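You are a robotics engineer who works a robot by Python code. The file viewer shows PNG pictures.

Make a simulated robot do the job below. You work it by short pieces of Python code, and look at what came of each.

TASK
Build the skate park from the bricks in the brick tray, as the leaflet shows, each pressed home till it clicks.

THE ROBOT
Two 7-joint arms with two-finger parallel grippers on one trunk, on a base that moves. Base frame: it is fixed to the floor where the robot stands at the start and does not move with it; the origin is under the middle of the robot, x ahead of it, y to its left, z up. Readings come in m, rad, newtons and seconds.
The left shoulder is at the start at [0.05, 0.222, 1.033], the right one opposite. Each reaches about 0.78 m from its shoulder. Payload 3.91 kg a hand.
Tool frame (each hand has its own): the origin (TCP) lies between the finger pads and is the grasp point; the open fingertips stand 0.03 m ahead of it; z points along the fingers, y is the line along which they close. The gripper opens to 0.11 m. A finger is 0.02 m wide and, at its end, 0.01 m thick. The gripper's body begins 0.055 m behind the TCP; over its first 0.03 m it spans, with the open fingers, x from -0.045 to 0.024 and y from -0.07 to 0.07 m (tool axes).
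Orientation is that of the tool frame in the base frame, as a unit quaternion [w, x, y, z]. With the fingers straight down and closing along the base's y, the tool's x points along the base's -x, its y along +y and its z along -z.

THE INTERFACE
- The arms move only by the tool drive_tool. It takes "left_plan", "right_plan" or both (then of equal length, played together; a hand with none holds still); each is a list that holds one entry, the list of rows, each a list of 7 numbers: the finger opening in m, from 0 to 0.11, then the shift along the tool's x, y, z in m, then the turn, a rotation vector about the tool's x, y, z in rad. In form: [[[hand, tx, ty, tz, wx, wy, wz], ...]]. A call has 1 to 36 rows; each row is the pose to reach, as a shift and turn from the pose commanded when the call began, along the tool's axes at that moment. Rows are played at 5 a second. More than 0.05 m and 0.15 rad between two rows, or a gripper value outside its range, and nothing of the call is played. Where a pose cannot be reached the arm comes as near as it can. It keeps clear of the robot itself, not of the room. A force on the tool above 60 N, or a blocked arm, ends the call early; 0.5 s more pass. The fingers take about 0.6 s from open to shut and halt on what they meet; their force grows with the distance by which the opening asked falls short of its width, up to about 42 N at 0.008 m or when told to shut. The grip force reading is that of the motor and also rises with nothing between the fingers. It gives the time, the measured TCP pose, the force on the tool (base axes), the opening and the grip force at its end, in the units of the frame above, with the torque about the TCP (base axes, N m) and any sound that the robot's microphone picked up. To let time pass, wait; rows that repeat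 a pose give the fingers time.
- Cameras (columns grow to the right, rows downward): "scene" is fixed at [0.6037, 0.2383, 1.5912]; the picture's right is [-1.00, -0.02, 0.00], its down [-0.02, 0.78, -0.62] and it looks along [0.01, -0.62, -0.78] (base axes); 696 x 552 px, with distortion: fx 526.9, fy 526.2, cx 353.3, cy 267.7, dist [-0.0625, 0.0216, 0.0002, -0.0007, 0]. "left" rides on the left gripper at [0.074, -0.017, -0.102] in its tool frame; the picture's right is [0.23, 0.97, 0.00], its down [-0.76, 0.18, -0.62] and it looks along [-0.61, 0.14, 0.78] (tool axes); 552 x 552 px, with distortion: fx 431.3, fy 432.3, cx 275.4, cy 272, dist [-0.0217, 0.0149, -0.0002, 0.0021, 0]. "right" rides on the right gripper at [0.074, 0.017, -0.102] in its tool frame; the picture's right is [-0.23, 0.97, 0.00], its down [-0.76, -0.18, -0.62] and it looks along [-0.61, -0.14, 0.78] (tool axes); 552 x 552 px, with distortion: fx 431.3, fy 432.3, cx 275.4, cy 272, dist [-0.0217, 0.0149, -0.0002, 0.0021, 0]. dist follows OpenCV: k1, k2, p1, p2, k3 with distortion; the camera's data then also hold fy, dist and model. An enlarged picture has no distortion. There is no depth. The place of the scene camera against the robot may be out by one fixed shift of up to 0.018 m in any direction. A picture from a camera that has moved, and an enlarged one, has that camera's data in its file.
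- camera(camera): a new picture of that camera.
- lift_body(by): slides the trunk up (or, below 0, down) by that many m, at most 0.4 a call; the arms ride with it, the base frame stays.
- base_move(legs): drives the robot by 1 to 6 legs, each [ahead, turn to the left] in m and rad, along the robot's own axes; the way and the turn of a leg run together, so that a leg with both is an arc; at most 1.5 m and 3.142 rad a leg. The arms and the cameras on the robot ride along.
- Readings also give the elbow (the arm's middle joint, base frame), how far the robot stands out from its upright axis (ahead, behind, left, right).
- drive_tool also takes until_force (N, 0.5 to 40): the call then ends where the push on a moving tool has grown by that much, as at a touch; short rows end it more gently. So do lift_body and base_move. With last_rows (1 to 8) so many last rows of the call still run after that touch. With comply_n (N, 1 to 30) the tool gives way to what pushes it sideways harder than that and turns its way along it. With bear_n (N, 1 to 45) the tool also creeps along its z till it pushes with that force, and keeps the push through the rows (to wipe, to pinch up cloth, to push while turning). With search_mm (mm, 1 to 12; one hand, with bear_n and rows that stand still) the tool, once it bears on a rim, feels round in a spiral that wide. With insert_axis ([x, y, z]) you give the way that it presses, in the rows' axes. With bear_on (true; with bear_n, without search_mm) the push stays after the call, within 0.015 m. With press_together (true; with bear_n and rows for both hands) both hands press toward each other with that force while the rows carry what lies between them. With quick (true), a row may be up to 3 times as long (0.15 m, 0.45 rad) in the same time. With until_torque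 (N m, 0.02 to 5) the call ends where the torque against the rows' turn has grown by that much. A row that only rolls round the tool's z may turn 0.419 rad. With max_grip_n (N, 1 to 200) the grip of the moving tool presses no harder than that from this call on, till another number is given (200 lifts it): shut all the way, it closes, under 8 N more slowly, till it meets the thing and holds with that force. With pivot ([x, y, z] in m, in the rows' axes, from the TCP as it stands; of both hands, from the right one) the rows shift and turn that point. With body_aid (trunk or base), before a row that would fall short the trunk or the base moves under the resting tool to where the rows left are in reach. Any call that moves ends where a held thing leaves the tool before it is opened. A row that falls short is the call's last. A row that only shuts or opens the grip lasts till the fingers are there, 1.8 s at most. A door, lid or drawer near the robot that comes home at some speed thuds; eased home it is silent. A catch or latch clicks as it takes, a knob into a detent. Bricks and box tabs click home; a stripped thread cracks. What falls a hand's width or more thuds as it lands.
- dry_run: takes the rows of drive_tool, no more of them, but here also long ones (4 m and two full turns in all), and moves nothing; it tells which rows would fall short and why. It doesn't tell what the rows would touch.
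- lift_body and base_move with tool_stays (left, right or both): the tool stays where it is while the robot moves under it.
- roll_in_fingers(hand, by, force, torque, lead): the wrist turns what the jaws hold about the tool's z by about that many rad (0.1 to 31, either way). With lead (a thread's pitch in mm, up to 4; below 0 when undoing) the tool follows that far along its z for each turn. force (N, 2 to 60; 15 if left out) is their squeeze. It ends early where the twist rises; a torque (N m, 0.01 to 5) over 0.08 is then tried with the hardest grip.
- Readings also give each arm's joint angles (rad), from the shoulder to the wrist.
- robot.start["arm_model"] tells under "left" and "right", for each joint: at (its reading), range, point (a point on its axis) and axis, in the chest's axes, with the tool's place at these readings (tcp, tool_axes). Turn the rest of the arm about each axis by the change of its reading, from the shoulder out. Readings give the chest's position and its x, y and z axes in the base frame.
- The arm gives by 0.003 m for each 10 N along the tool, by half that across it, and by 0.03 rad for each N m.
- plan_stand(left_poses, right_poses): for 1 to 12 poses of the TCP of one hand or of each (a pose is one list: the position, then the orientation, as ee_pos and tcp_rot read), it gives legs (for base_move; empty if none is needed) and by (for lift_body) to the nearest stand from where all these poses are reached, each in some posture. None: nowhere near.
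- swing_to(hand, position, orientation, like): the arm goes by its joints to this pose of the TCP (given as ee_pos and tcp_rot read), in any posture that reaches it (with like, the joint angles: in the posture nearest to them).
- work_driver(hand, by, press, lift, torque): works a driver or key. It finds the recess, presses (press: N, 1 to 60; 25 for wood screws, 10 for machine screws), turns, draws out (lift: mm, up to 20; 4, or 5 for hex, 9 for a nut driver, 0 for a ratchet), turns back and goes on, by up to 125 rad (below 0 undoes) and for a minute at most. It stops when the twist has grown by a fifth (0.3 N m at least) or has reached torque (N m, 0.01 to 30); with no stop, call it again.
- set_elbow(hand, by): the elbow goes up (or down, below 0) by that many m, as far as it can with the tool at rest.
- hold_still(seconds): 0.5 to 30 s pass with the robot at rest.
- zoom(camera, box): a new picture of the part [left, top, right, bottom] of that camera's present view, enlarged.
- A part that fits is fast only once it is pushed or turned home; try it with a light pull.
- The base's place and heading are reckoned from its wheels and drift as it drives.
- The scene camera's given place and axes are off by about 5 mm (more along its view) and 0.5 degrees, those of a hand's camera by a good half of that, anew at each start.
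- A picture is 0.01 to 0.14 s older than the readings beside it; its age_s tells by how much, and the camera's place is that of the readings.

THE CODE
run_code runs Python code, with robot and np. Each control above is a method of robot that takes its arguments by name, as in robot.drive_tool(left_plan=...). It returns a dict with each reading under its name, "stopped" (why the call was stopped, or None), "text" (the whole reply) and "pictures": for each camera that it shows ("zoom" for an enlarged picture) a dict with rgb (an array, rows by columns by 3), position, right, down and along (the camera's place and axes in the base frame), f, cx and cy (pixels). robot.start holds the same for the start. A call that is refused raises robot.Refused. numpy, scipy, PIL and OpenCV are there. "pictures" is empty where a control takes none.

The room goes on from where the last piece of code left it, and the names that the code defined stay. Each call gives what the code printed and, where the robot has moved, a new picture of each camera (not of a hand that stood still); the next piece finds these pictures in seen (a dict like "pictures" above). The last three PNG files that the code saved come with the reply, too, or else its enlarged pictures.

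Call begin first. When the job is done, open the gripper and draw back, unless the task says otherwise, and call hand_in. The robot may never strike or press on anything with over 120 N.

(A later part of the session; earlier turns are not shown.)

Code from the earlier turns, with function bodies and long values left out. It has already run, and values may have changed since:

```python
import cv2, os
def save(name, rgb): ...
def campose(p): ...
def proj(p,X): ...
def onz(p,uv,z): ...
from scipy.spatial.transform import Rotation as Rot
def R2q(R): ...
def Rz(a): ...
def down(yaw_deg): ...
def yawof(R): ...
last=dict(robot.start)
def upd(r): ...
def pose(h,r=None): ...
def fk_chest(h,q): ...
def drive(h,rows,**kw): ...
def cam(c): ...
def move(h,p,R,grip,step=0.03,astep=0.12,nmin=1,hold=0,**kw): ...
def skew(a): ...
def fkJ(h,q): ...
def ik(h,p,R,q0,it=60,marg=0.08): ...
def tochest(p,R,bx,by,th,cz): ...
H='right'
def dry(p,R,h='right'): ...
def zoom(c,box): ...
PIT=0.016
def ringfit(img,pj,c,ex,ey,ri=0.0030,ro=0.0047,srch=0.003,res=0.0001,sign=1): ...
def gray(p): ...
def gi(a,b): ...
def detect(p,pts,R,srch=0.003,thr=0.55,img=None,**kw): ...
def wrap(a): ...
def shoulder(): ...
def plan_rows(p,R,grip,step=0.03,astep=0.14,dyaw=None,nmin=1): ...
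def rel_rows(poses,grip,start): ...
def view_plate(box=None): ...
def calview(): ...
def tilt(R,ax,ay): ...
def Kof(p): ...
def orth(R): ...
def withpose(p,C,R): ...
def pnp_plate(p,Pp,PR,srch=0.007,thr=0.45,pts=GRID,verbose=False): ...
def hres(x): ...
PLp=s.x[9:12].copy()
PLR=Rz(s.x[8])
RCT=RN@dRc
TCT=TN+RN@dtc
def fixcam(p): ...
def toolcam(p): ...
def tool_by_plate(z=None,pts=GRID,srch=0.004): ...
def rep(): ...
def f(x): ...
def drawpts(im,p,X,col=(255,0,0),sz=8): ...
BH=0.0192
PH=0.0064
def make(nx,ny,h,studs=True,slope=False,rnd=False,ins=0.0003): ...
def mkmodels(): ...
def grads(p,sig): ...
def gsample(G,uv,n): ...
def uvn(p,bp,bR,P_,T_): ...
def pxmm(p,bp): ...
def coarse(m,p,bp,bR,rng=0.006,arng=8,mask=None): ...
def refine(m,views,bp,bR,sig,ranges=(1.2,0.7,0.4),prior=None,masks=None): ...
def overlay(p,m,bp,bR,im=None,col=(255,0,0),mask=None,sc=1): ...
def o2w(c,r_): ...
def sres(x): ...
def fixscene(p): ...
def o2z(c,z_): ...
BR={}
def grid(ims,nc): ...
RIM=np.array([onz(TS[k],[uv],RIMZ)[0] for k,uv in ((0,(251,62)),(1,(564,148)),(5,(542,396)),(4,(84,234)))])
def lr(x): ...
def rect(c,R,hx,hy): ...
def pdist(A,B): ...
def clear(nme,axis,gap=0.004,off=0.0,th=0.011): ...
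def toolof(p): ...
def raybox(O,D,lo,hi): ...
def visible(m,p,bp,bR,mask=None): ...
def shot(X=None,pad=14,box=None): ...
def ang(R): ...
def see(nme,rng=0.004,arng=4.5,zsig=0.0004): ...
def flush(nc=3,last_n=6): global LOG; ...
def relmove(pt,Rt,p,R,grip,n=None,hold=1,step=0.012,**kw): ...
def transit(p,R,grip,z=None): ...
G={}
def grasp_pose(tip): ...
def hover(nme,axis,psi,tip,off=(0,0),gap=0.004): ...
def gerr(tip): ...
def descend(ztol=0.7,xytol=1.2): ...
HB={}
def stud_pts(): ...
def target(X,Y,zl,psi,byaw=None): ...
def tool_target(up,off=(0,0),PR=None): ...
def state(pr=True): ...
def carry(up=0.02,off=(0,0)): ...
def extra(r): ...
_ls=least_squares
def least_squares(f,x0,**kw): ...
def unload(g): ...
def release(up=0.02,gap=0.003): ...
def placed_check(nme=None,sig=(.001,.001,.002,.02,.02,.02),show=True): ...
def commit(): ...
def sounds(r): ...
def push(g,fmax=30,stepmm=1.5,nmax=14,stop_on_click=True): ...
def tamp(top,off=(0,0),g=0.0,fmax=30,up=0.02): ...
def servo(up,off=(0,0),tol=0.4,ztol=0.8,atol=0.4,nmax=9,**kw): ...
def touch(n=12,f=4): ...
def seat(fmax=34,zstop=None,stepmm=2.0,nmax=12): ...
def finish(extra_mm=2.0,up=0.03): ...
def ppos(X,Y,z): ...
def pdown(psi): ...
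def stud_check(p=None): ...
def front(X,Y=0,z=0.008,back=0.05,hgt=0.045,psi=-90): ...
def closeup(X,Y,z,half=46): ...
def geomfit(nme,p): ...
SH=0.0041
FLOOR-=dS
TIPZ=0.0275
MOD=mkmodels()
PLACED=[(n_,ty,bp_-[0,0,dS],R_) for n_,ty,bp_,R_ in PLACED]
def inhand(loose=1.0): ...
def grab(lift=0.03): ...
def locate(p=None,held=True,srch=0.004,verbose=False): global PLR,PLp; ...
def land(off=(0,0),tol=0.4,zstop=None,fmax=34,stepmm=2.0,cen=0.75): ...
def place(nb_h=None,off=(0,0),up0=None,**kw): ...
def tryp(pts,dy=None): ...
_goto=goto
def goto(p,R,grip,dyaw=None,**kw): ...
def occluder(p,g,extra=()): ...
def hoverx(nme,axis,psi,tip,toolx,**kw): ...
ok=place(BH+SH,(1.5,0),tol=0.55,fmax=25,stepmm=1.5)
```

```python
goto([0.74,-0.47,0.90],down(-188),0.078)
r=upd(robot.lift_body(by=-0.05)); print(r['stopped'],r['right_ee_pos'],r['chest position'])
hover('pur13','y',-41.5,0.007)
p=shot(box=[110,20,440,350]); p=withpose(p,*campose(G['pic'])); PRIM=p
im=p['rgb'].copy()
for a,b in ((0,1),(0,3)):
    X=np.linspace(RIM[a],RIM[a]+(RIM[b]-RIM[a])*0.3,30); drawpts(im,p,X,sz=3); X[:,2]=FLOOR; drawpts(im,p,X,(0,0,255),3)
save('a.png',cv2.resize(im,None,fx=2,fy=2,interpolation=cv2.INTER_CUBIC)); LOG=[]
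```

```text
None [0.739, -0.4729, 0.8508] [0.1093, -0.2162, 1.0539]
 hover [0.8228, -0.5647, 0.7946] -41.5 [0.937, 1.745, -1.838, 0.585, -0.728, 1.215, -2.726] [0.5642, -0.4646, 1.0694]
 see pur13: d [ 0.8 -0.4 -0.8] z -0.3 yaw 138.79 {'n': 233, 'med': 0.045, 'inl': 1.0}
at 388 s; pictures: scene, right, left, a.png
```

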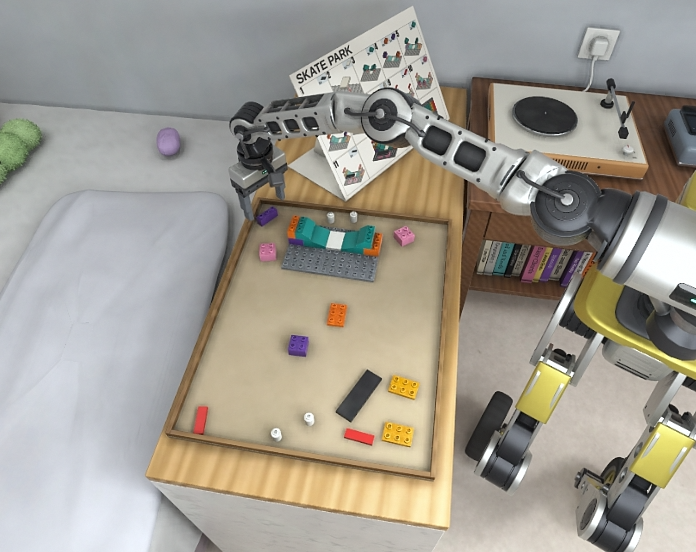

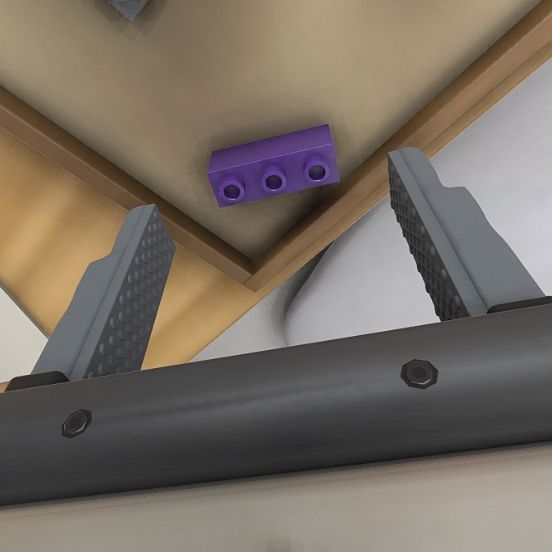

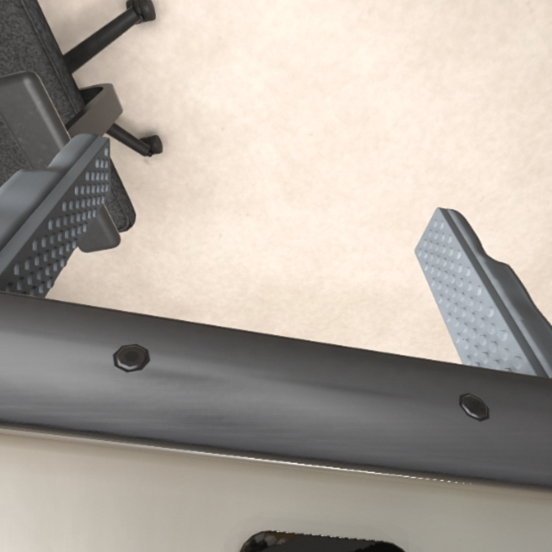

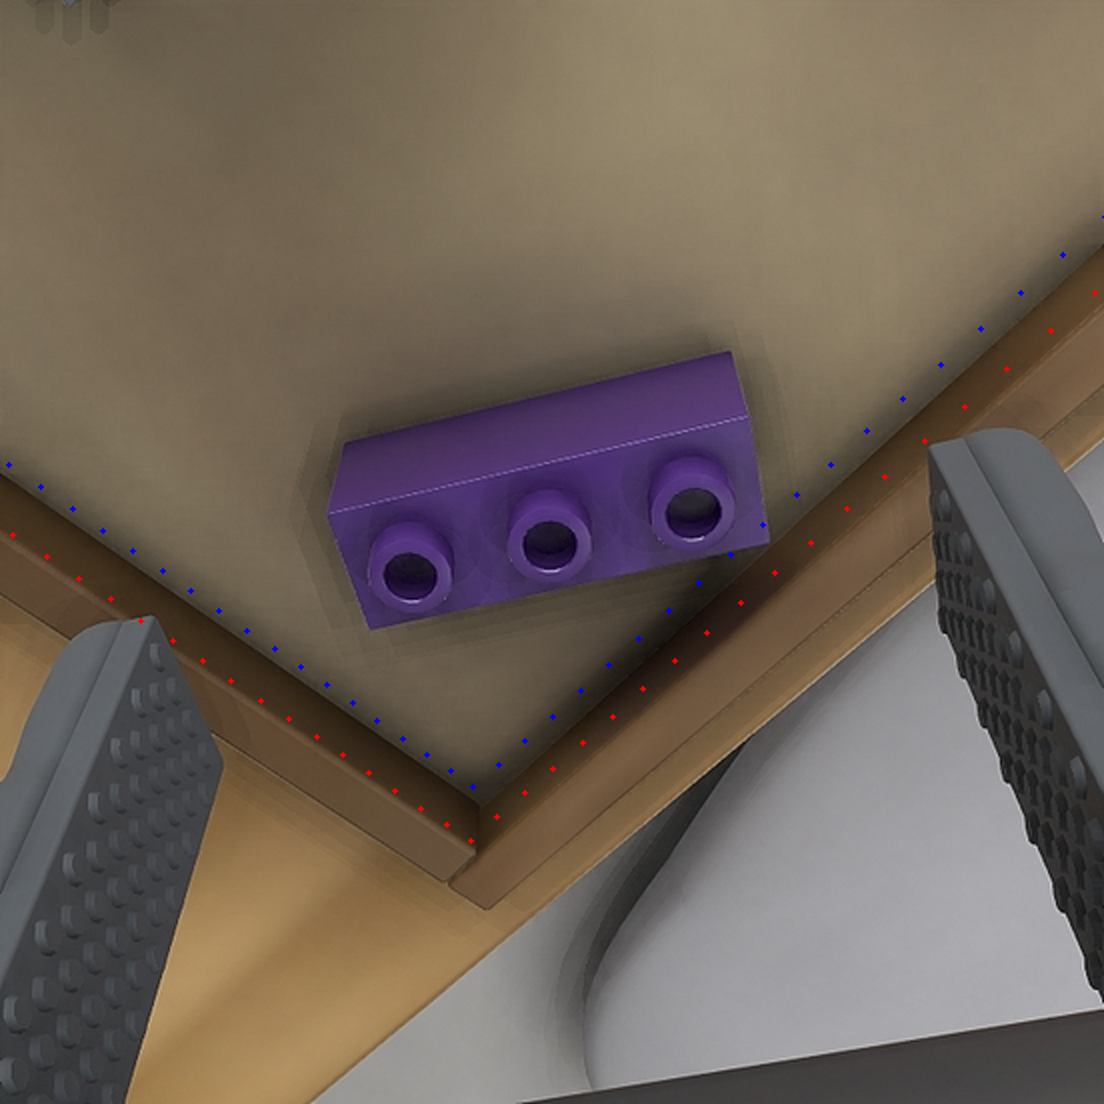

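```python
q=onz(PRIM,(np.array([(480,803),(1104,243),(0,472)])-0.5)/2,BR['pur13']['p'][2]); print(q)
s_=_ls(lambda x:proj(PRIM,np.r_[q[0,:2],x[0]])[0]-np.array([476,853])/2,[0.742],x_scale=1e-3); print('rim h',s_.x[0]-BR['pur13']['p'][2])
RIM0=RIM.copy(); RIM=RIM+np.r_[(q[0]-RIM[0])[:2],0]; print(RIM[0]-RIM0[0])
for off in (0,0.0045,-0.0045): print(off,clear('pur13','y',gap=0.003,off=off))
print(tryp([(0.8228,-0.5647,0.865,-41.5),(0.822,-0.564,0.865,-221),(0.82,-0.562,0.765,-221),(0.82,-0.562,0.865,-221),(0.582,-0.487,0.865,-188),(0.582,-0.487,0.79,-188)]))
```

```text
[[ 0.8453 -0.6142  0.7311]
 [ 0.8591 -0.5082  0.7311]
 [ 0.7686 -0.6047  0.7311]]
rim h 0.011542882685546929
[ 0.0025 -0.0021  0.    ]
0 [('rim', np.float64(-0.5)), ('rim', np.float64(9.7))]
0.0045 [('rim', np.float64(3.3)), ('rim', np.float64(12.2))]
-0.0045 [('rim', np.float64(-4.2)), ('rim', np.float64(7.1))]
every row is in reach
at 388 s; pictures: scene
```

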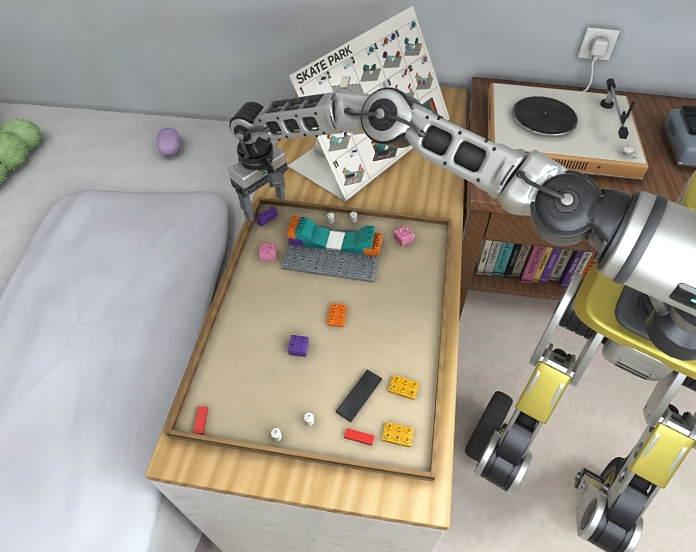

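```python
hoverx('pur13','y',-221.2,0.007,0.0045,gap=0.003); print(G['off'])
assert descend(xytol=1.0); grab(); target(-88,-24,BH,-180)
flush(3,3)
```

```text
hover [0.8173, -0.5583, 0.7943] 138.8 [0.548, 1.768, -1.66, 0.665, -0.508, 1.147, 0.384] [0.569, -0.4575, 1.0857]
 see pur13: d [0.5 0.6 1.7] z 1.5 yaw 138.71 {'n': 233, 'med': 0.046, 'inl': 1.0}
(np.float64(0.0045), np.float64(-0.0))
 see pur13: d [-1.   0.1 -2. ] z -0.5 yaw 138.7 {'n': 233, 'med': 0.045, 'inl': 1.0}
  err [ 0.34 -0.29 16.58] [-0.01  0.16 -0.12]
 see pur13: d [ 0.3 -1.  -0. ] z -0.5 yaw 138.67 {'n': 223, 'med': 0.054, 'inl': 0.97}
  err [-2.06 -0.22 -0.25] [ 0.01 -0.02 -0.11]
 see pur13: d [-0.2  1.5  0.4] z -0.1 yaw 138.67 {'n': 225, 'med': 0.057, 'inl': 1.0}
  err [ 1.03 -0.09 -1.4 ] [-0.05  0.09  0.41]
 see pur13: d [ 0.1 -0.8  0.1] z -0.0 yaw 138.67 {'n': 225, 'med': 0.058, 'inl': 0.99}
  err [ 0.02 -0.86 -0.19] [ 0.12  0.1  -0.02]
 shut 0.0464 38.2 [-0.2, 0.0, 1.0] tilt prior 0.1 []
 inhand [ 4.91 -0.22 34.36] moved [-0.17 -0.22  0.06] rot [-0.01  0.06 -0.06] {'n': 200, 'med': 0.047, 'inl': 0.97} grip 0.0464 37.7
 target brick yaw on plate -180.0
at 404 s; pictures: scene, right, log.png
```

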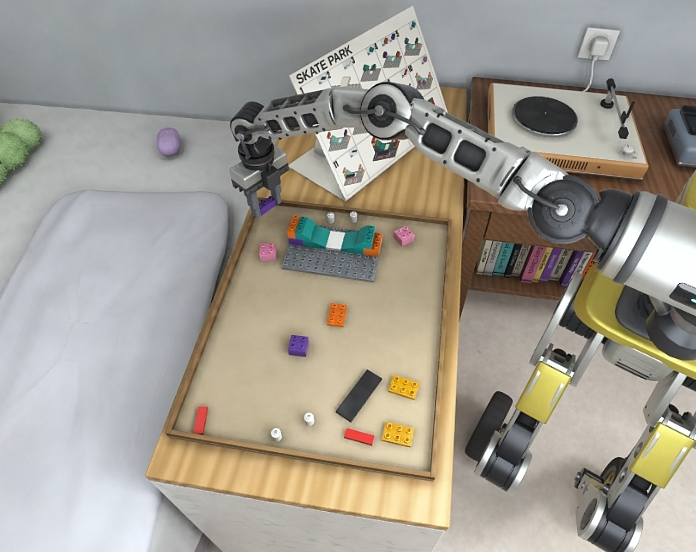

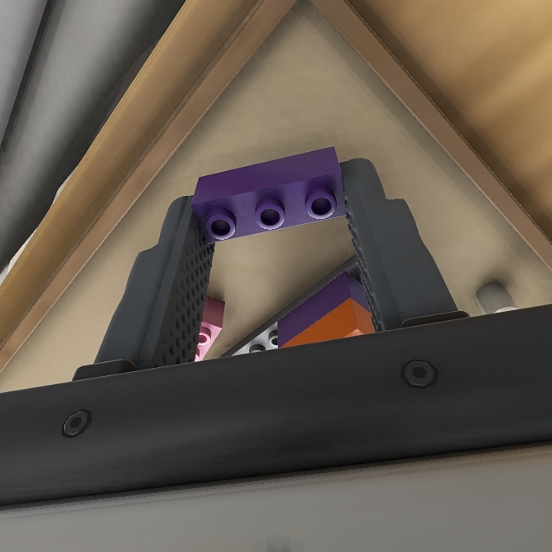

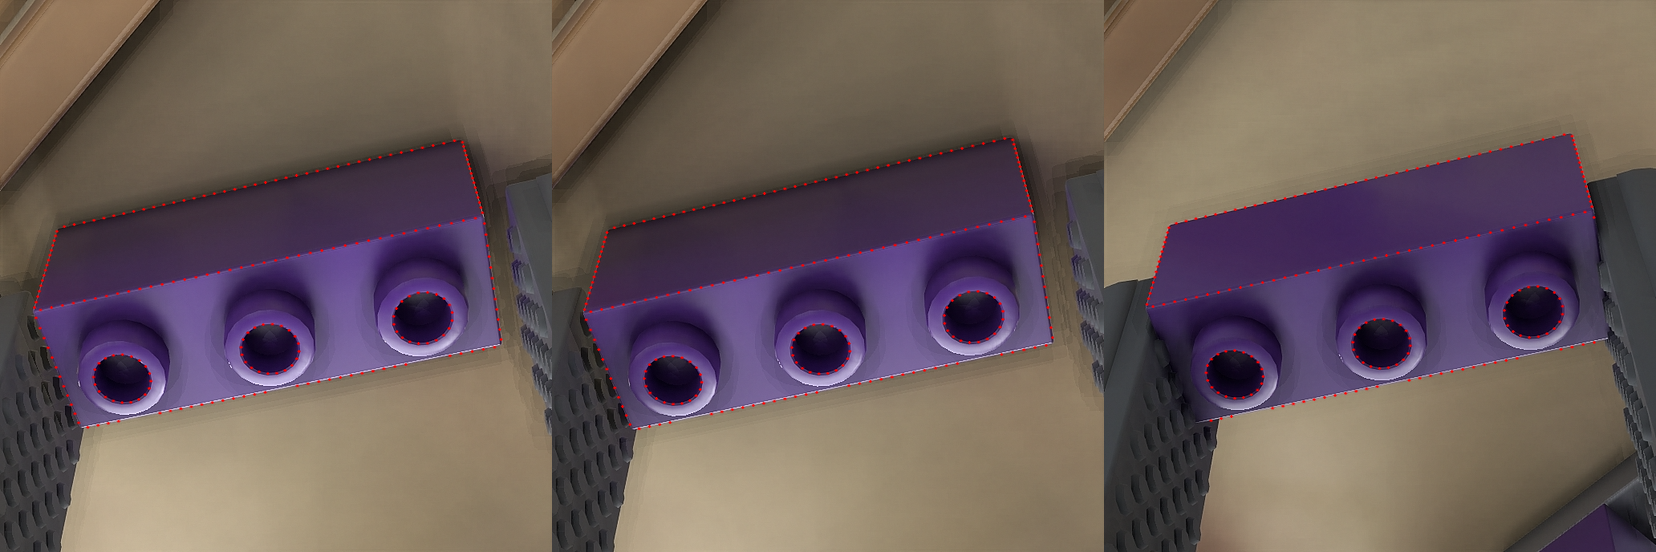

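```python
def inhand(loose=1.0):
    m=MOD[BR[G['n']]['ty']]
    pw=shot(HB['p']+m['verts']@HB['R'].T,pad=14); pt,Rt=toolof(pw); p=toolcam(pw)
    ex=[(MOD[ty],Rt.T@(PLp+PLR@b_-pt),Rt.T@PLR@R_) for n_,ty,b_,R_ in PLACED if b_[2]>=G.get('tp',[0,0,9])[2]-1e-4]
    oc=occluder(p,last['right_grip_width'],ex)
    bp,bR,sc=coarse(m,p,HB['p'],HB['R'],0.0018,1.5,oc)
    bp,bR,inf=refine(m,[p],bp,bR,np.array([.003,.002,.001,0.003,0.004,1e-5 if m['rnd'] else .02])*loose,masks=[oc],prior=(HB['p'],HB['Rp']))
    w=np.degrees(Rot.from_matrix(bR@HB['R0'].T).as_rotvec())
    print(' inhand',np.round(bp*1000,2),'moved',np.round((bp-HB['p'])*1000,2),'rot',np.round(w,2),inf,'grip',last['right_grip_width'],last['right_grasp_force'])
    HB['p'],HB['R']=bp,bR; LOG.append(overlay(p,m,bp,bR,mask=oc))
r=upd(robot.lift_body(by=0.05)); print(r['stopped'],r['right_ee_pos'],r['chest position'])
ok=place(BH+SH,(-1.5,0),tol=0.55,fmax=25,stepmm=1.5); print(ok)
if ok: finish(); stud_check()
flush(3,3)
```

```text
None [0.8187, -0.5591, 0.8462] [0.1092, -0.216, 1.1031]
 carry [0.478, 2.382, -1.834, 2.098, -0.962, 0.356, 0.335] [0.4633, -0.4859, 1.2851]
 inhand [ 4.72 -0.28 34.66] moved [-0.19 -0.05  0.3 ] rot [-0.02  0.05  0.14] {'n': 199, 'med': 0.043, 'inl': 0.99} grip 0.0464 37.9
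  brick-target mm [-2.96  2.38 34.62] deg [ 0.01 -0.18 -0.18] studs 21/21/67 med 0.10 dP [-0.3 -0.4 -0.5] yaw -8.44 F [-0.3, 0.0, -0.2]
  brick-target mm [-0.31 -0.76 26.61] deg [-0.06 -0.16  0.3 ] studs 18/18/64 med 0.11 dP [-0.5 -1.3  1.2] yaw -8.44 F [-0.9, -0.3, 0.5]
  brick-target mm [-1.28 -0.88 26.39] deg [-0.07 -0.11  0.31] studs 18/18/64 med 0.09 dP [ 1.7  1.  -0.7] yaw -8.40 F [0.6, 0.5, 0.0]
  brick-target mm [-1.45  0.01 26.39] deg [-0.03 -0.16 -0.19] studs 20/20/67 med 0.13 dP [-1.2  0.1 -0.5] yaw -8.34 F [-0.1, 0.3, 0.4]
  brick-target mm [-0.84 -0.35  8.13] deg [-0.11  0.39 -0.2 ] studs 17/17/64 med 0.11 dP [ 0.4 -0.4  0.9] yaw -8.40 F [0.2, -0.4, -0.4]
 inhand [ 4.86 -0.26 34.52] moved [ 0.14  0.02 -0.15] rot [-0.01  0.1   0.14] {'n': 140, 'med': 0.044, 'inl': 1.0} grip 0.0464 37.7
  brick-target mm [ 0.05 -0.03  6.23] deg [ 0.01 -0.14  0.31] studs 18/18/64 med 0.09 dP [-0.7  0.2 -0.2] yaw -8.47 F [0.1, 0.1, 1.3]
STOPPED: stopped in row 8 (right hand): the force on the tool changed by as much as was asked; the commanded pose now lies on the row's line, as far along as the tool got
  brick-target mm [-0.22  0.01  2.57] deg [-0.03 -0.1   0.5 ] studs 17/17/64 med 0.13 dP [-0.9 -0.2 -1.3] yaw -8.61 F [-0.3, -0.2, 0.0]
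   seat [-0.22  0.03  2.54] [-0.08 -0.18  0.49] [-0.4, -1.9, 3.1] [-0.03, -0.01, -0.03] []
   seat [-0.2   0.    2.22] [-0.06 -0.24  0.54] [-0.4, 1.0, 7.7] [0.02, 0.0, 0.01] []
   seat [-0.2   0.01  0.31] [-0.03 -0.22  0.55] [-0.2, -0.1, 6.4] [-0.02, 0.01, 0.0] []
   seat [-0.19  0.   -0.31] [ 0.01 -0.37  0.58] [1.7, 1.3, 4.6] [-0.02, -0.03, 0.03] ['heard: click']
True
   extra [-0.19 -0.01 -0.37] [-1.1, 2.2, 12.7] []
  unloaded [0.2, -1.3, -1.0]
  open 0.0532 []
  placed pur13: off [ 0.05 -0.12  0.07] deg [-0.21 -0.39  0.68] {'n': 122, 'med': 0.042, 'inl': 1.0}
  studs of s2A dz [0.04, -0.09, -0.07] res [0.0, 0.0, 0.0]
  studs of pur13 dz [0.42, 0.13, -0.22] res [0.1, 0.1, 0.2]
at 427 s; pictures: scene, right, left, log.png
```

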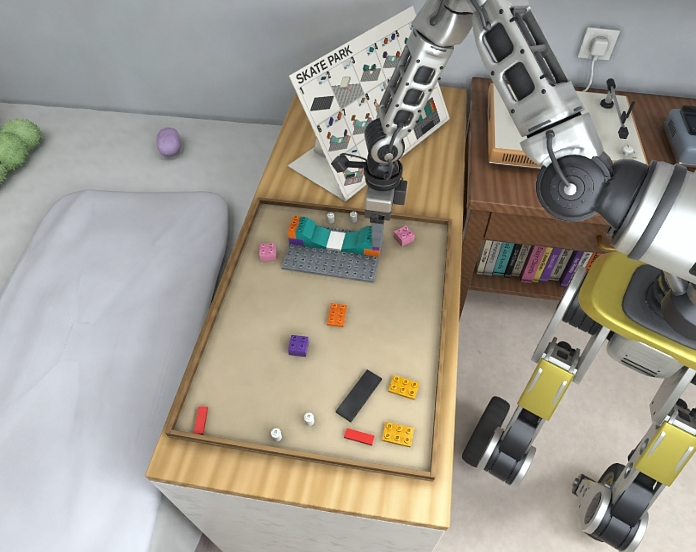

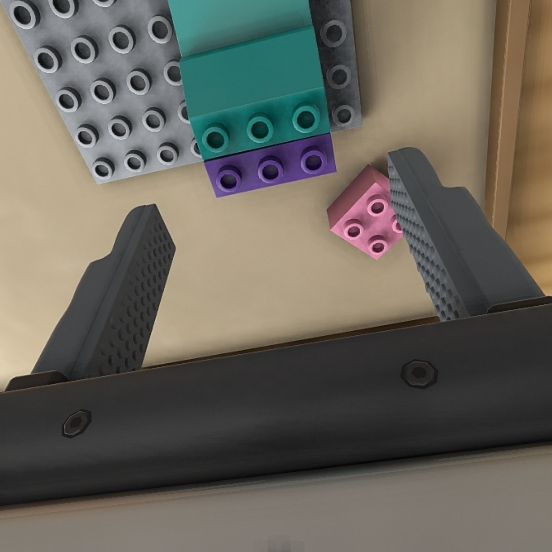

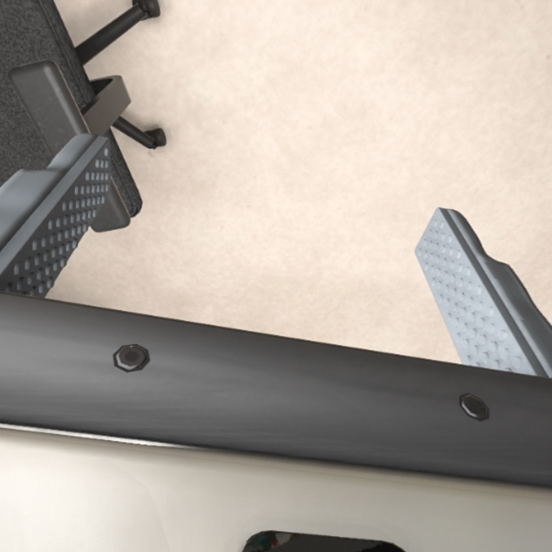

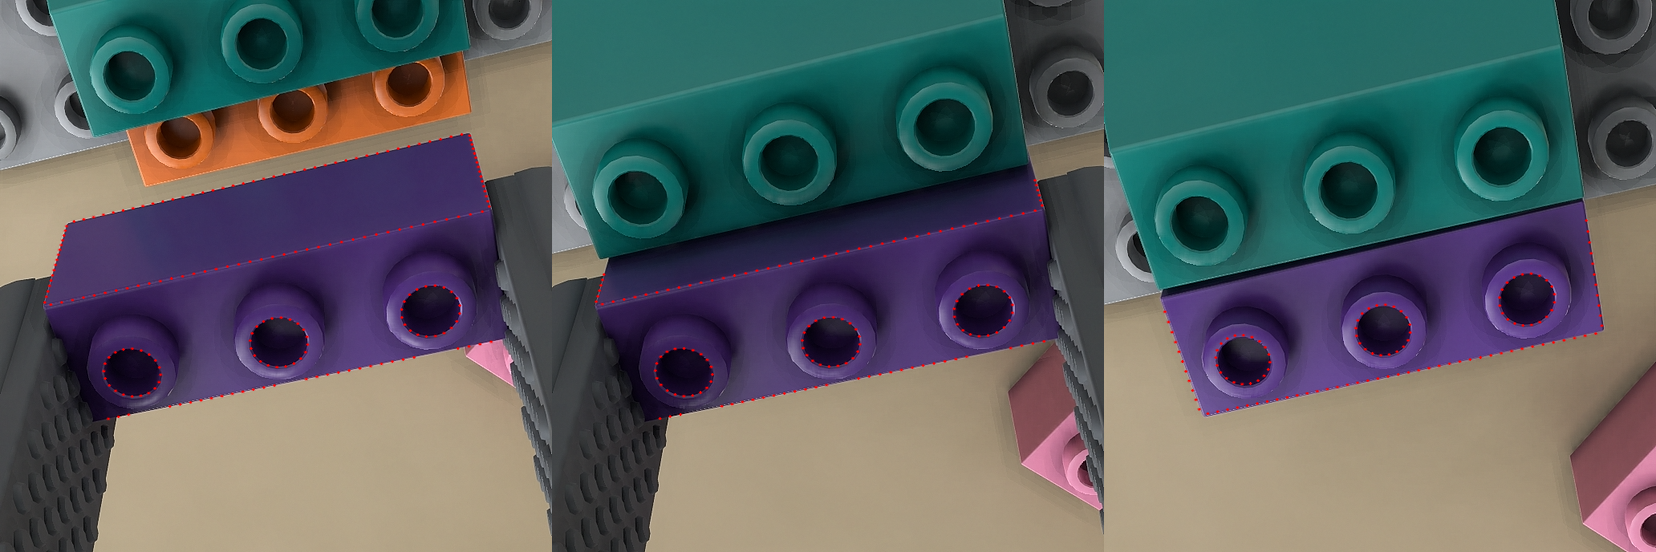

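```python
hover('yelB','x',-197,0.0016); assert descend(ztol=0.6); grab(); target(80,-24,2*BH,-90)
flush(3,3)
```

```text
hover [0.5276, -0.1679, 0.7926] 162.6 [-0.689, 2.152, -0.122, 2.335, -1.89, 0.635, 2.44] [0.5983, -0.3171, 1.2186]
 see yelB: d [-1.7 -0.2 -0.3] z 0.2 yaw 72.72 {'n': 283, 'med': 0.044, 'inl': 1.0}
 see yelB: d [ 0.6 -0.4 -0.5] z -0.3 yaw 72.69 {'n': 280, 'med': 0.071, 'inl': 1.0}
  err [-1.38 -0.6  14.02] [-0.03 -0.1  -0.11]
 see yelB: d [0.4 0.4 0.4] z 0.2 yaw 72.71 {'n': 276, 'med': 0.064, 'inl': 1.0}
  err [-0.92 -0.75 -0.13] [ 0.03 -0.18 -0.1 ]
 shut 0.0308 39.3 [-1.2, -0.3, 0.3] tilt prior -0.18 []
 inhand [-0.21 -0.25 29.04] moved [ 0.29 -0.25  0.06] rot [-0.01 -0.13  0.67] {'n': 222, 'med': 0.046, 'inl': 1.0} grip 0.0308 39.7
 target brick yaw on plate -180.0
at 438 s; pictures: scene, right, log.png
```

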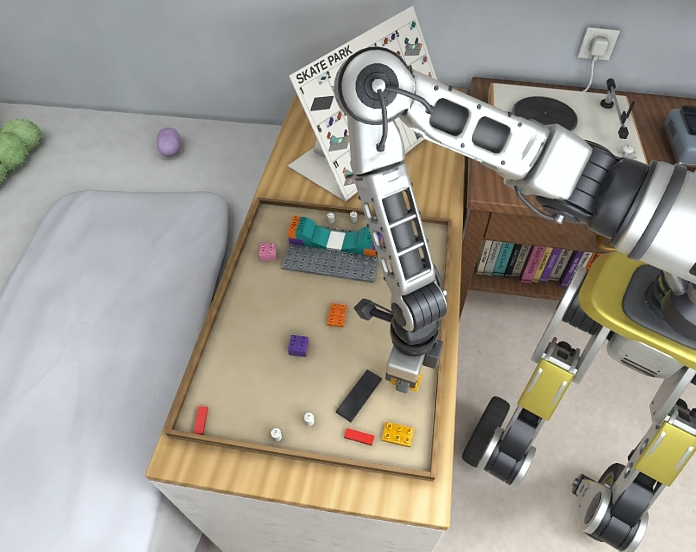

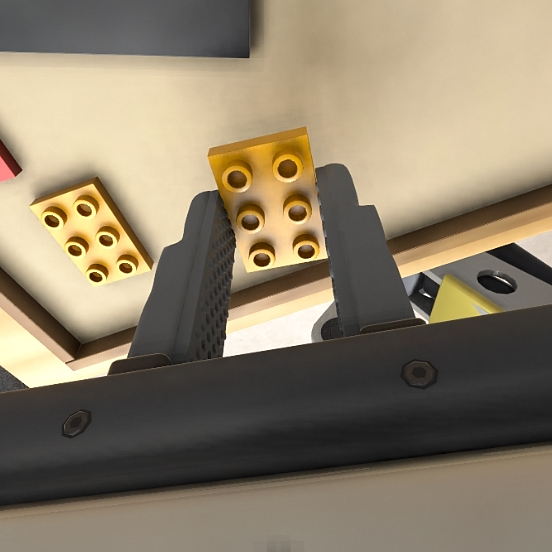

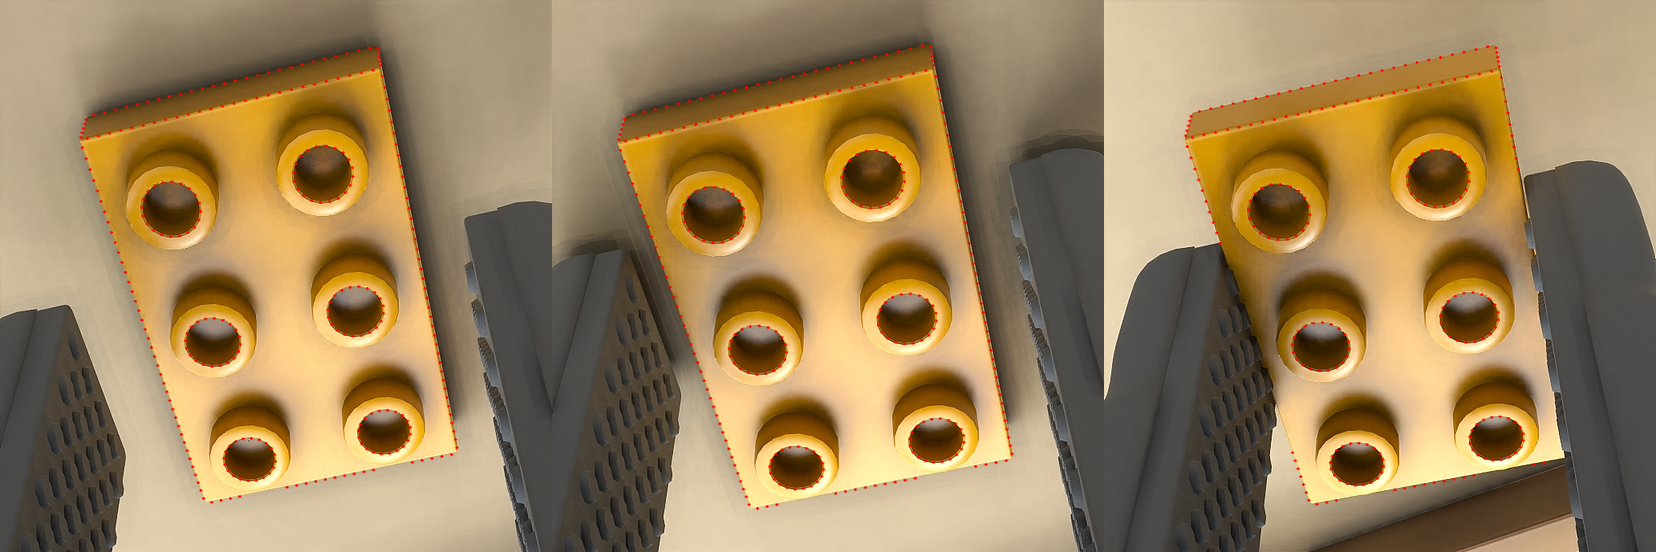

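```python
ok=place(tol=0.55,fmax=30); print(ok)
if ok: finish(); stud_check()
flush(3,3)
```

```text
carry [0.86, 2.049, -1.744, 1.326, -0.951, 0.913, -1.374] [0.5113, -0.5075, 1.1824]
 inhand [-0.27 -0.29 29.37] moved [-0.05 -0.04  0.34] rot [-0.02 -0.13  0.54] {'n': 223, 'med': 0.04, 'inl': 0.99} grip 0.0308 39.1
  brick-target mm [ 2.96 -3.27 19.55] deg [ 0.03 -0.39  0.09] studs 13/13/57 med 0.04 dP [1.2 0.6 1. ] yaw -8.64 F [0.0, -0.6, 0.1]
  brick-target mm [-1.86  0.48  4.98] deg [-0.16  0.23  0.13] studs 14/14/55 med 0.06 dP [-0.9 -0.2  0.1] yaw -8.70 F [-0.2, -0.1, -0.1]
  brick-target mm [ 0.1  -0.42  5.69] deg [-0.09  0.17  0.08] studs 14/14/55 med 0.04 dP [ 0.6 -1.3 -1. ] yaw -8.62 F [0.1, -1.3, 0.0]
STOPPED: stopped in row 8 (right hand): the force on the tool changed by as much as was asked; the commanded pose now lies on the row's line, as far along as the tool got
  brick-target mm [ 0.01 -0.32  3.34] deg [-0.15  0.11  0.2 ] studs 14/14/55 med 0.06 dP [0.4 2.5 0.4] yaw -8.86 F [-0.3, -0.3, 0.8]
   seat [ 0.01 -0.31  3.3 ] [-0.24  0.03  0.16] [-1.5, -2.3, 5.3] [-0.03, 0.01, 0.02] []
   seat [ 0.04 -0.31  2.88] [-0.28 -0.01  0.11] [-0.6, -1.2, 9.7] [-0.09, 0.05, -0.02] []
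   seat [ 0.02 -0.38  2.81] [-0.1  -0.28  0.09] [0.4, 0.1, 12.5] [0.02, 0.0, 0.02] []
   seat [ 0.02 -0.38  2.65] [-0.1  -0.18  0.07] [-1.5, -1.5, 13.8] [-0.03, 0.0, 0.03] []
   seat [ 0.03 -0.31 -0.08] [-0.28 -0.06  0.06] [-1.0, -0.8, 13.5] [-0.04, 0.1, 0.06] ['heard: click']
True
   extra [ 0.04 -0.31 -0.09] [-1.2, -1.3, 19.8] []
  unloaded [0.0, -0.2, -0.7]
  open 0.0378 []
  placed yelB: off [0.21 0.14 0.55] deg [ 0.22 -0.21  0.04] {'n': 251, 'med': 0.041, 'inl': 0.99}
  studs of yelB dz [-0.04, 0.04, 0.06, 0.03, 0.05, 0.06] res [0.0, 0.0, 0.1, 0.0, 0.0, 0.1]
at 461 s; pictures: scene, right, log.png
```

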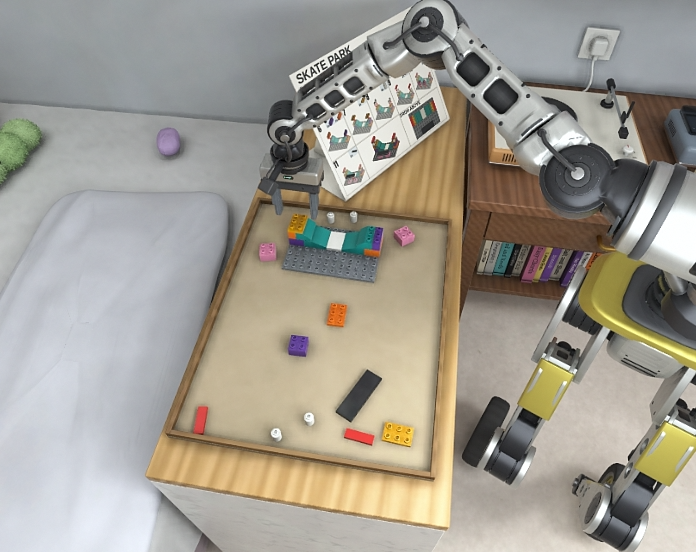

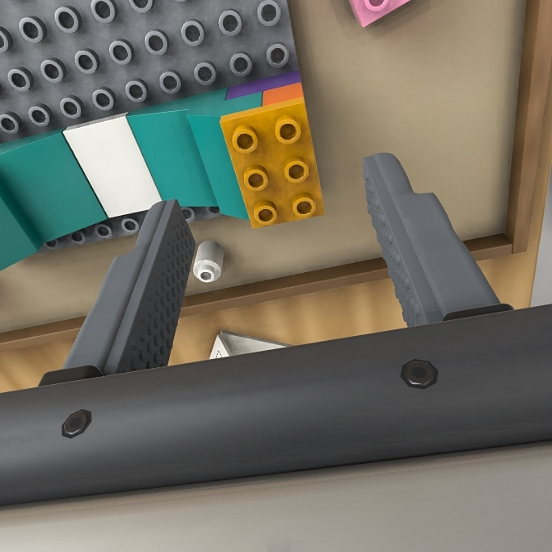

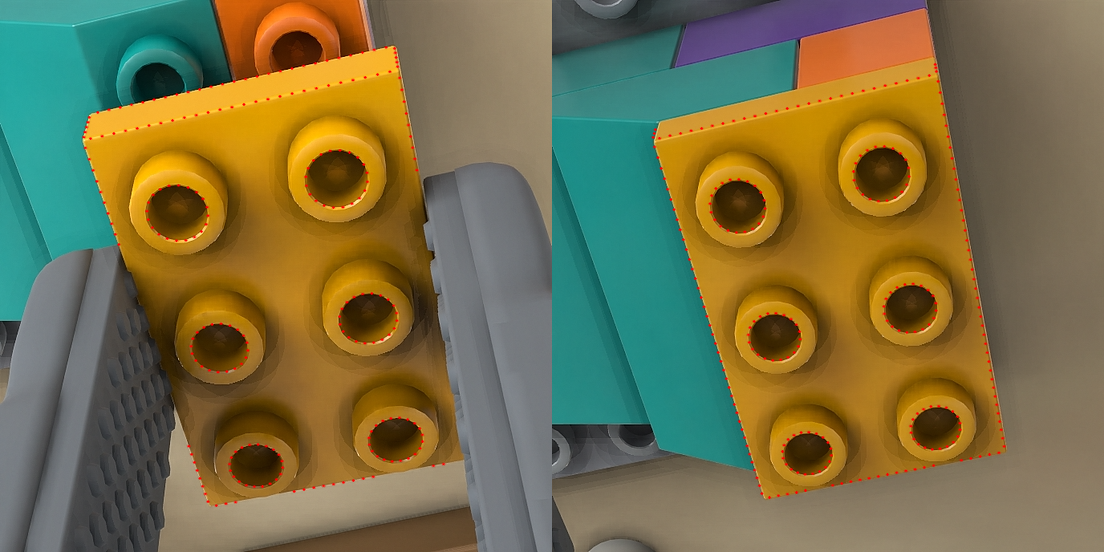

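```python
hover('yelA','x',-12,0.0016); assert descend(ztol=0.6); grab(); target(-80,-24,2*BH,-90)
ok=place(tol=0.55,fmax=30); print(ok)
if ok: finish(); stud_check()
flush(3,3)
```

```text
hover [0.5407, -0.0836, 0.7922] -11.7 [0.557, 1.215, -0.871, 2.126, -1.976, 1.494, -1.11] [0.5976, -0.3651, 1.011]
 see yelA: d [-1.9 -0.7 -0.1] z 0.4 yaw 78.36 {'n': 283, 'med': 0.043, 'inl': 1.0}
 see yelA: d [0.5 0.9 0.1] z 0.4 yaw 78.4 {'n': 279, 'med': 0.039, 'inl': 1.0}
  err [-0.16  1.84 12.65] [-0.24 -0.04 -0.36]
 see yelA: d [ 0.1 -0.8 -1.1] z -0.7 yaw 78.34 {'n': 276, 'med': 0.038, 'inl': 1.0}
  err [ 1.52 -1.56  0.11] [ 0.24 -0.03  0.13]
 see yelA: d [-1.   0.6  0.4] z -0.2 yaw 78.38 {'n': 276, 'med': 0.039, 'inl': 1.0}
  err [-0.6  -0.25  0.4 ] [-0.17 -0.05  0.12]
 shut 0.0307 37.5 [-0.6, -0.3, -0.3] tilt prior -0.05 []
 inhand [-0.31 -0.21 29.7 ] moved [-0.19 -0.21  0.2 ] rot [-0.02 -0.09  0.14] {'n': 222, 'med': 0.041, 'inl': 1.0} grip 0.0307 38.1
 target brick yaw on plate 0.0
 carry [0.784, 2.436, -1.869, 2.054, -1.257, 0.602, -1.044] [0.4219, -0.5297, 1.2535]
 inhand [-0.39 -0.29 29.83] moved [-0.08 -0.07  0.13] rot [-0.03 -0.06  0.11] {'n': 222, 'med': 0.038, 'inl': 0.97} grip 0.0307 37.8
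  brick-target mm [-0.42 -0.87 23.13] deg [-0.04 -0.11  0.06] studs 7/7/58 med 0.05 dP [ 0.9 -1.7 -1.5] yaw -8.49 F [-0.6, 0.7, -0.7]
  brick-target mm [-1.09  0.7   6.1 ] deg [-0.16  0.26 -0.02] studs 9/9/56 med 0.06 dP [-0.8 -0.7  1.3] yaw -8.74 F [0.5, 0.1, 0.1]
  brick-target mm [-1.12  0.7   6.19] deg [-0.17  0.27 -0.01] studs 9/9/56 med 0.07 dP [-0. -0.  0.] yaw -8.74 F [-0.3, 0.0, 0.9]
  brick-target mm [-0.01  0.31  5.12] deg [0.28 0.09 0.02] studs 9/9/56 med 0.05 dP [-0.2  0.8 -1.7] yaw -8.62 F [-0.1, -0.4, 0.4]
STOPPED: stopped in row 6 (right hand): the force on the tool changed by as much as was asked; the commanded pose now lies on the row's line, as far along as the tool got
  brick-target mm [ 0.1  -0.28  3.22] deg [0.23 0.08 0.25] studs 9/9/56 med 0.06 dP [0.8 0.4 1.4] yaw -8.80 F [0.5, -0.4, -0.7]
   seat [ 0.1  -0.28  3.17] [0.22 0.05 0.24] [-0.4, 0.5, 5.1] [0.0, 0.0, 0.04] []
   seat [ 0.1  -0.28  2.83] [ 0.2  -0.02  0.24] [-1.1, 0.8, 11.2] [-0.01, 0.03, 0.04] []
   seat [ 0.13 -0.3   2.7 ] [0.29 0.14 0.21] [-2.9, 1.6, 13.4] [0.02, 0.09, 0.04] []
   seat [ 0.07 -0.32  0.69] [ 0.34 -0.12  0.25] [-1.9, 1.5, 15.3] [0.04, 0.0, 0.06] []
   seat [ 0.07 -0.26 -0.12] [ 0.28 -0.26  0.25] [0.6, 2.5, 16.1] [0.02, 0.01, 0.04] ['heard: click']
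True
   extra [ 0.07 -0.33 -0.29] [-0.6, 2.1, 22.9] []
  unloaded [-0.5, -0.8, 1.4]
  open 0.0379 []
  placed yelA: off [ 0.22 -0.02  0.27] deg [ 0.13 -0.35  0.2 ] {'n': 253, 'med': 0.043, 'inl': 0.96}
  studs of yelA dz [0.02, -0.01, 0.03, 0.01, 0.02, -0.06] res [0.2, 0.1, 0.1, 0.3, 0.1, 0.2]
at 496 s; pictures: scene, right, log.png
```

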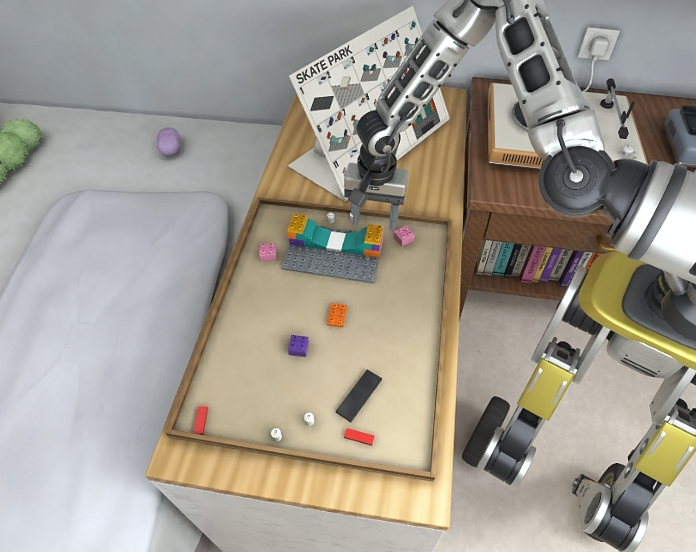

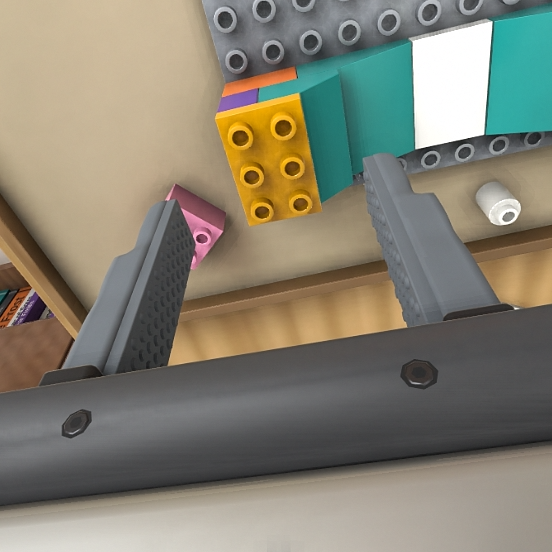

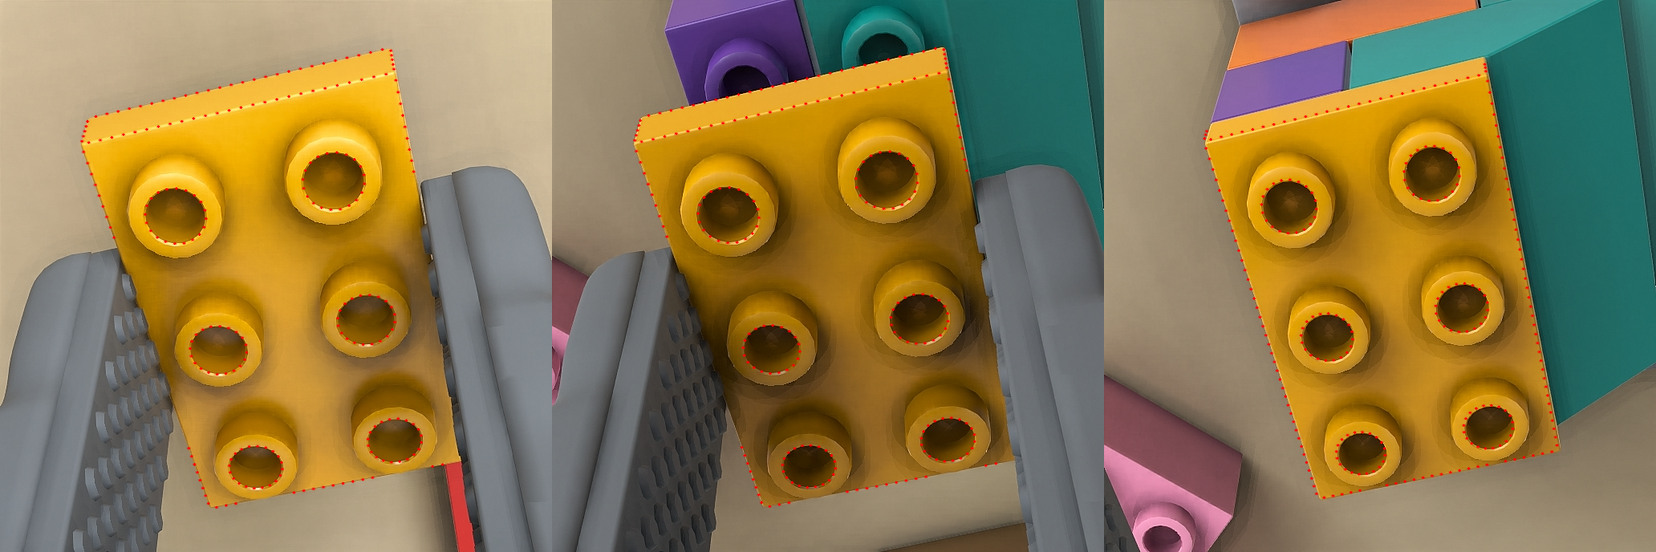

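```python
print(clear('rC','x'),clear('rD','x'))
hover('rC','x',-98.7,0.007); assert descend(xytol=1.0); grab(); target(88,-40,2*BH+PH,-90)
flush(3,6)
```

```text
[('plate', np.float64(12.6)), ('rim', np.float64(17.2))] [('rim', np.float64(11.6)), ('rim', np.float64(7.3))]
 hover [0.6812, -0.5662, 0.7962] -98.7 [1.045, 2.194, -2.012, 1.436, -1.009, 0.805, -1.456] [0.466, -0.5403, 1.1794]
 see rC: d [ 0.4 -0.2 -0.5] z -0.0 yaw 0.0 {'n': 102, 'med': 0.057, 'inl': 0.89}
 see rC: d [ 0.3 -0.3  0.1] z 0.1 yaw 0.0 {'n': 96, 'med': 0.075, 'inl': 0.93}
  err [-2.12  1.26 15.54] [-0.1  -0.22  0.23]
 see rC: d [-0.5  0.8 -0.2] z -0.1 yaw 0.0 {'n': 96, 'med': 0.077, 'inl': 0.92}
  err [ 1.14 -0.36 -1.02] [-0.09 -0.25 -0.36]
 see rC: d [0.1 0.4 0.1] z 0.0 yaw 0.0 {'n': 96, 'med': 0.076, 'inl': 0.92}
  err [-1.17 -0.35  0.95] [0.04 0.24 0.1 ]
 see rC: d [ 1.6  0.3 -0.1] z -0.1 yaw -0.0 {'n': 96, 'med': 0.075, 'inl': 0.93}
  err [ 0.95 -0.21 -0.94] [0.12 0.35 0.07]
 see rC: d [-2.6  0.2  0.1] z -0.0 yaw -0.0 {'n': 96, 'med': 0.083, 'inl': 0.95}
  err [ 0.14 -0.21  0.19] [-0.01 -0.24  0.09]
 shut 0.0141 37.6 [-0.3, 0.5, -0.1] tilt prior -0.24 []
 inhand [-0.24 -0.23 35.  ] moved [-0.74 -0.23  0.3 ] rot [-0.   -0.27  0.  ] {'n': 44, 'med': 0.102, 'inl': 0.82} grip 0.0141 37.9
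 target brick yaw on plate -89.99999999999999
at 506 s; pictures: scene, right, log.png
```

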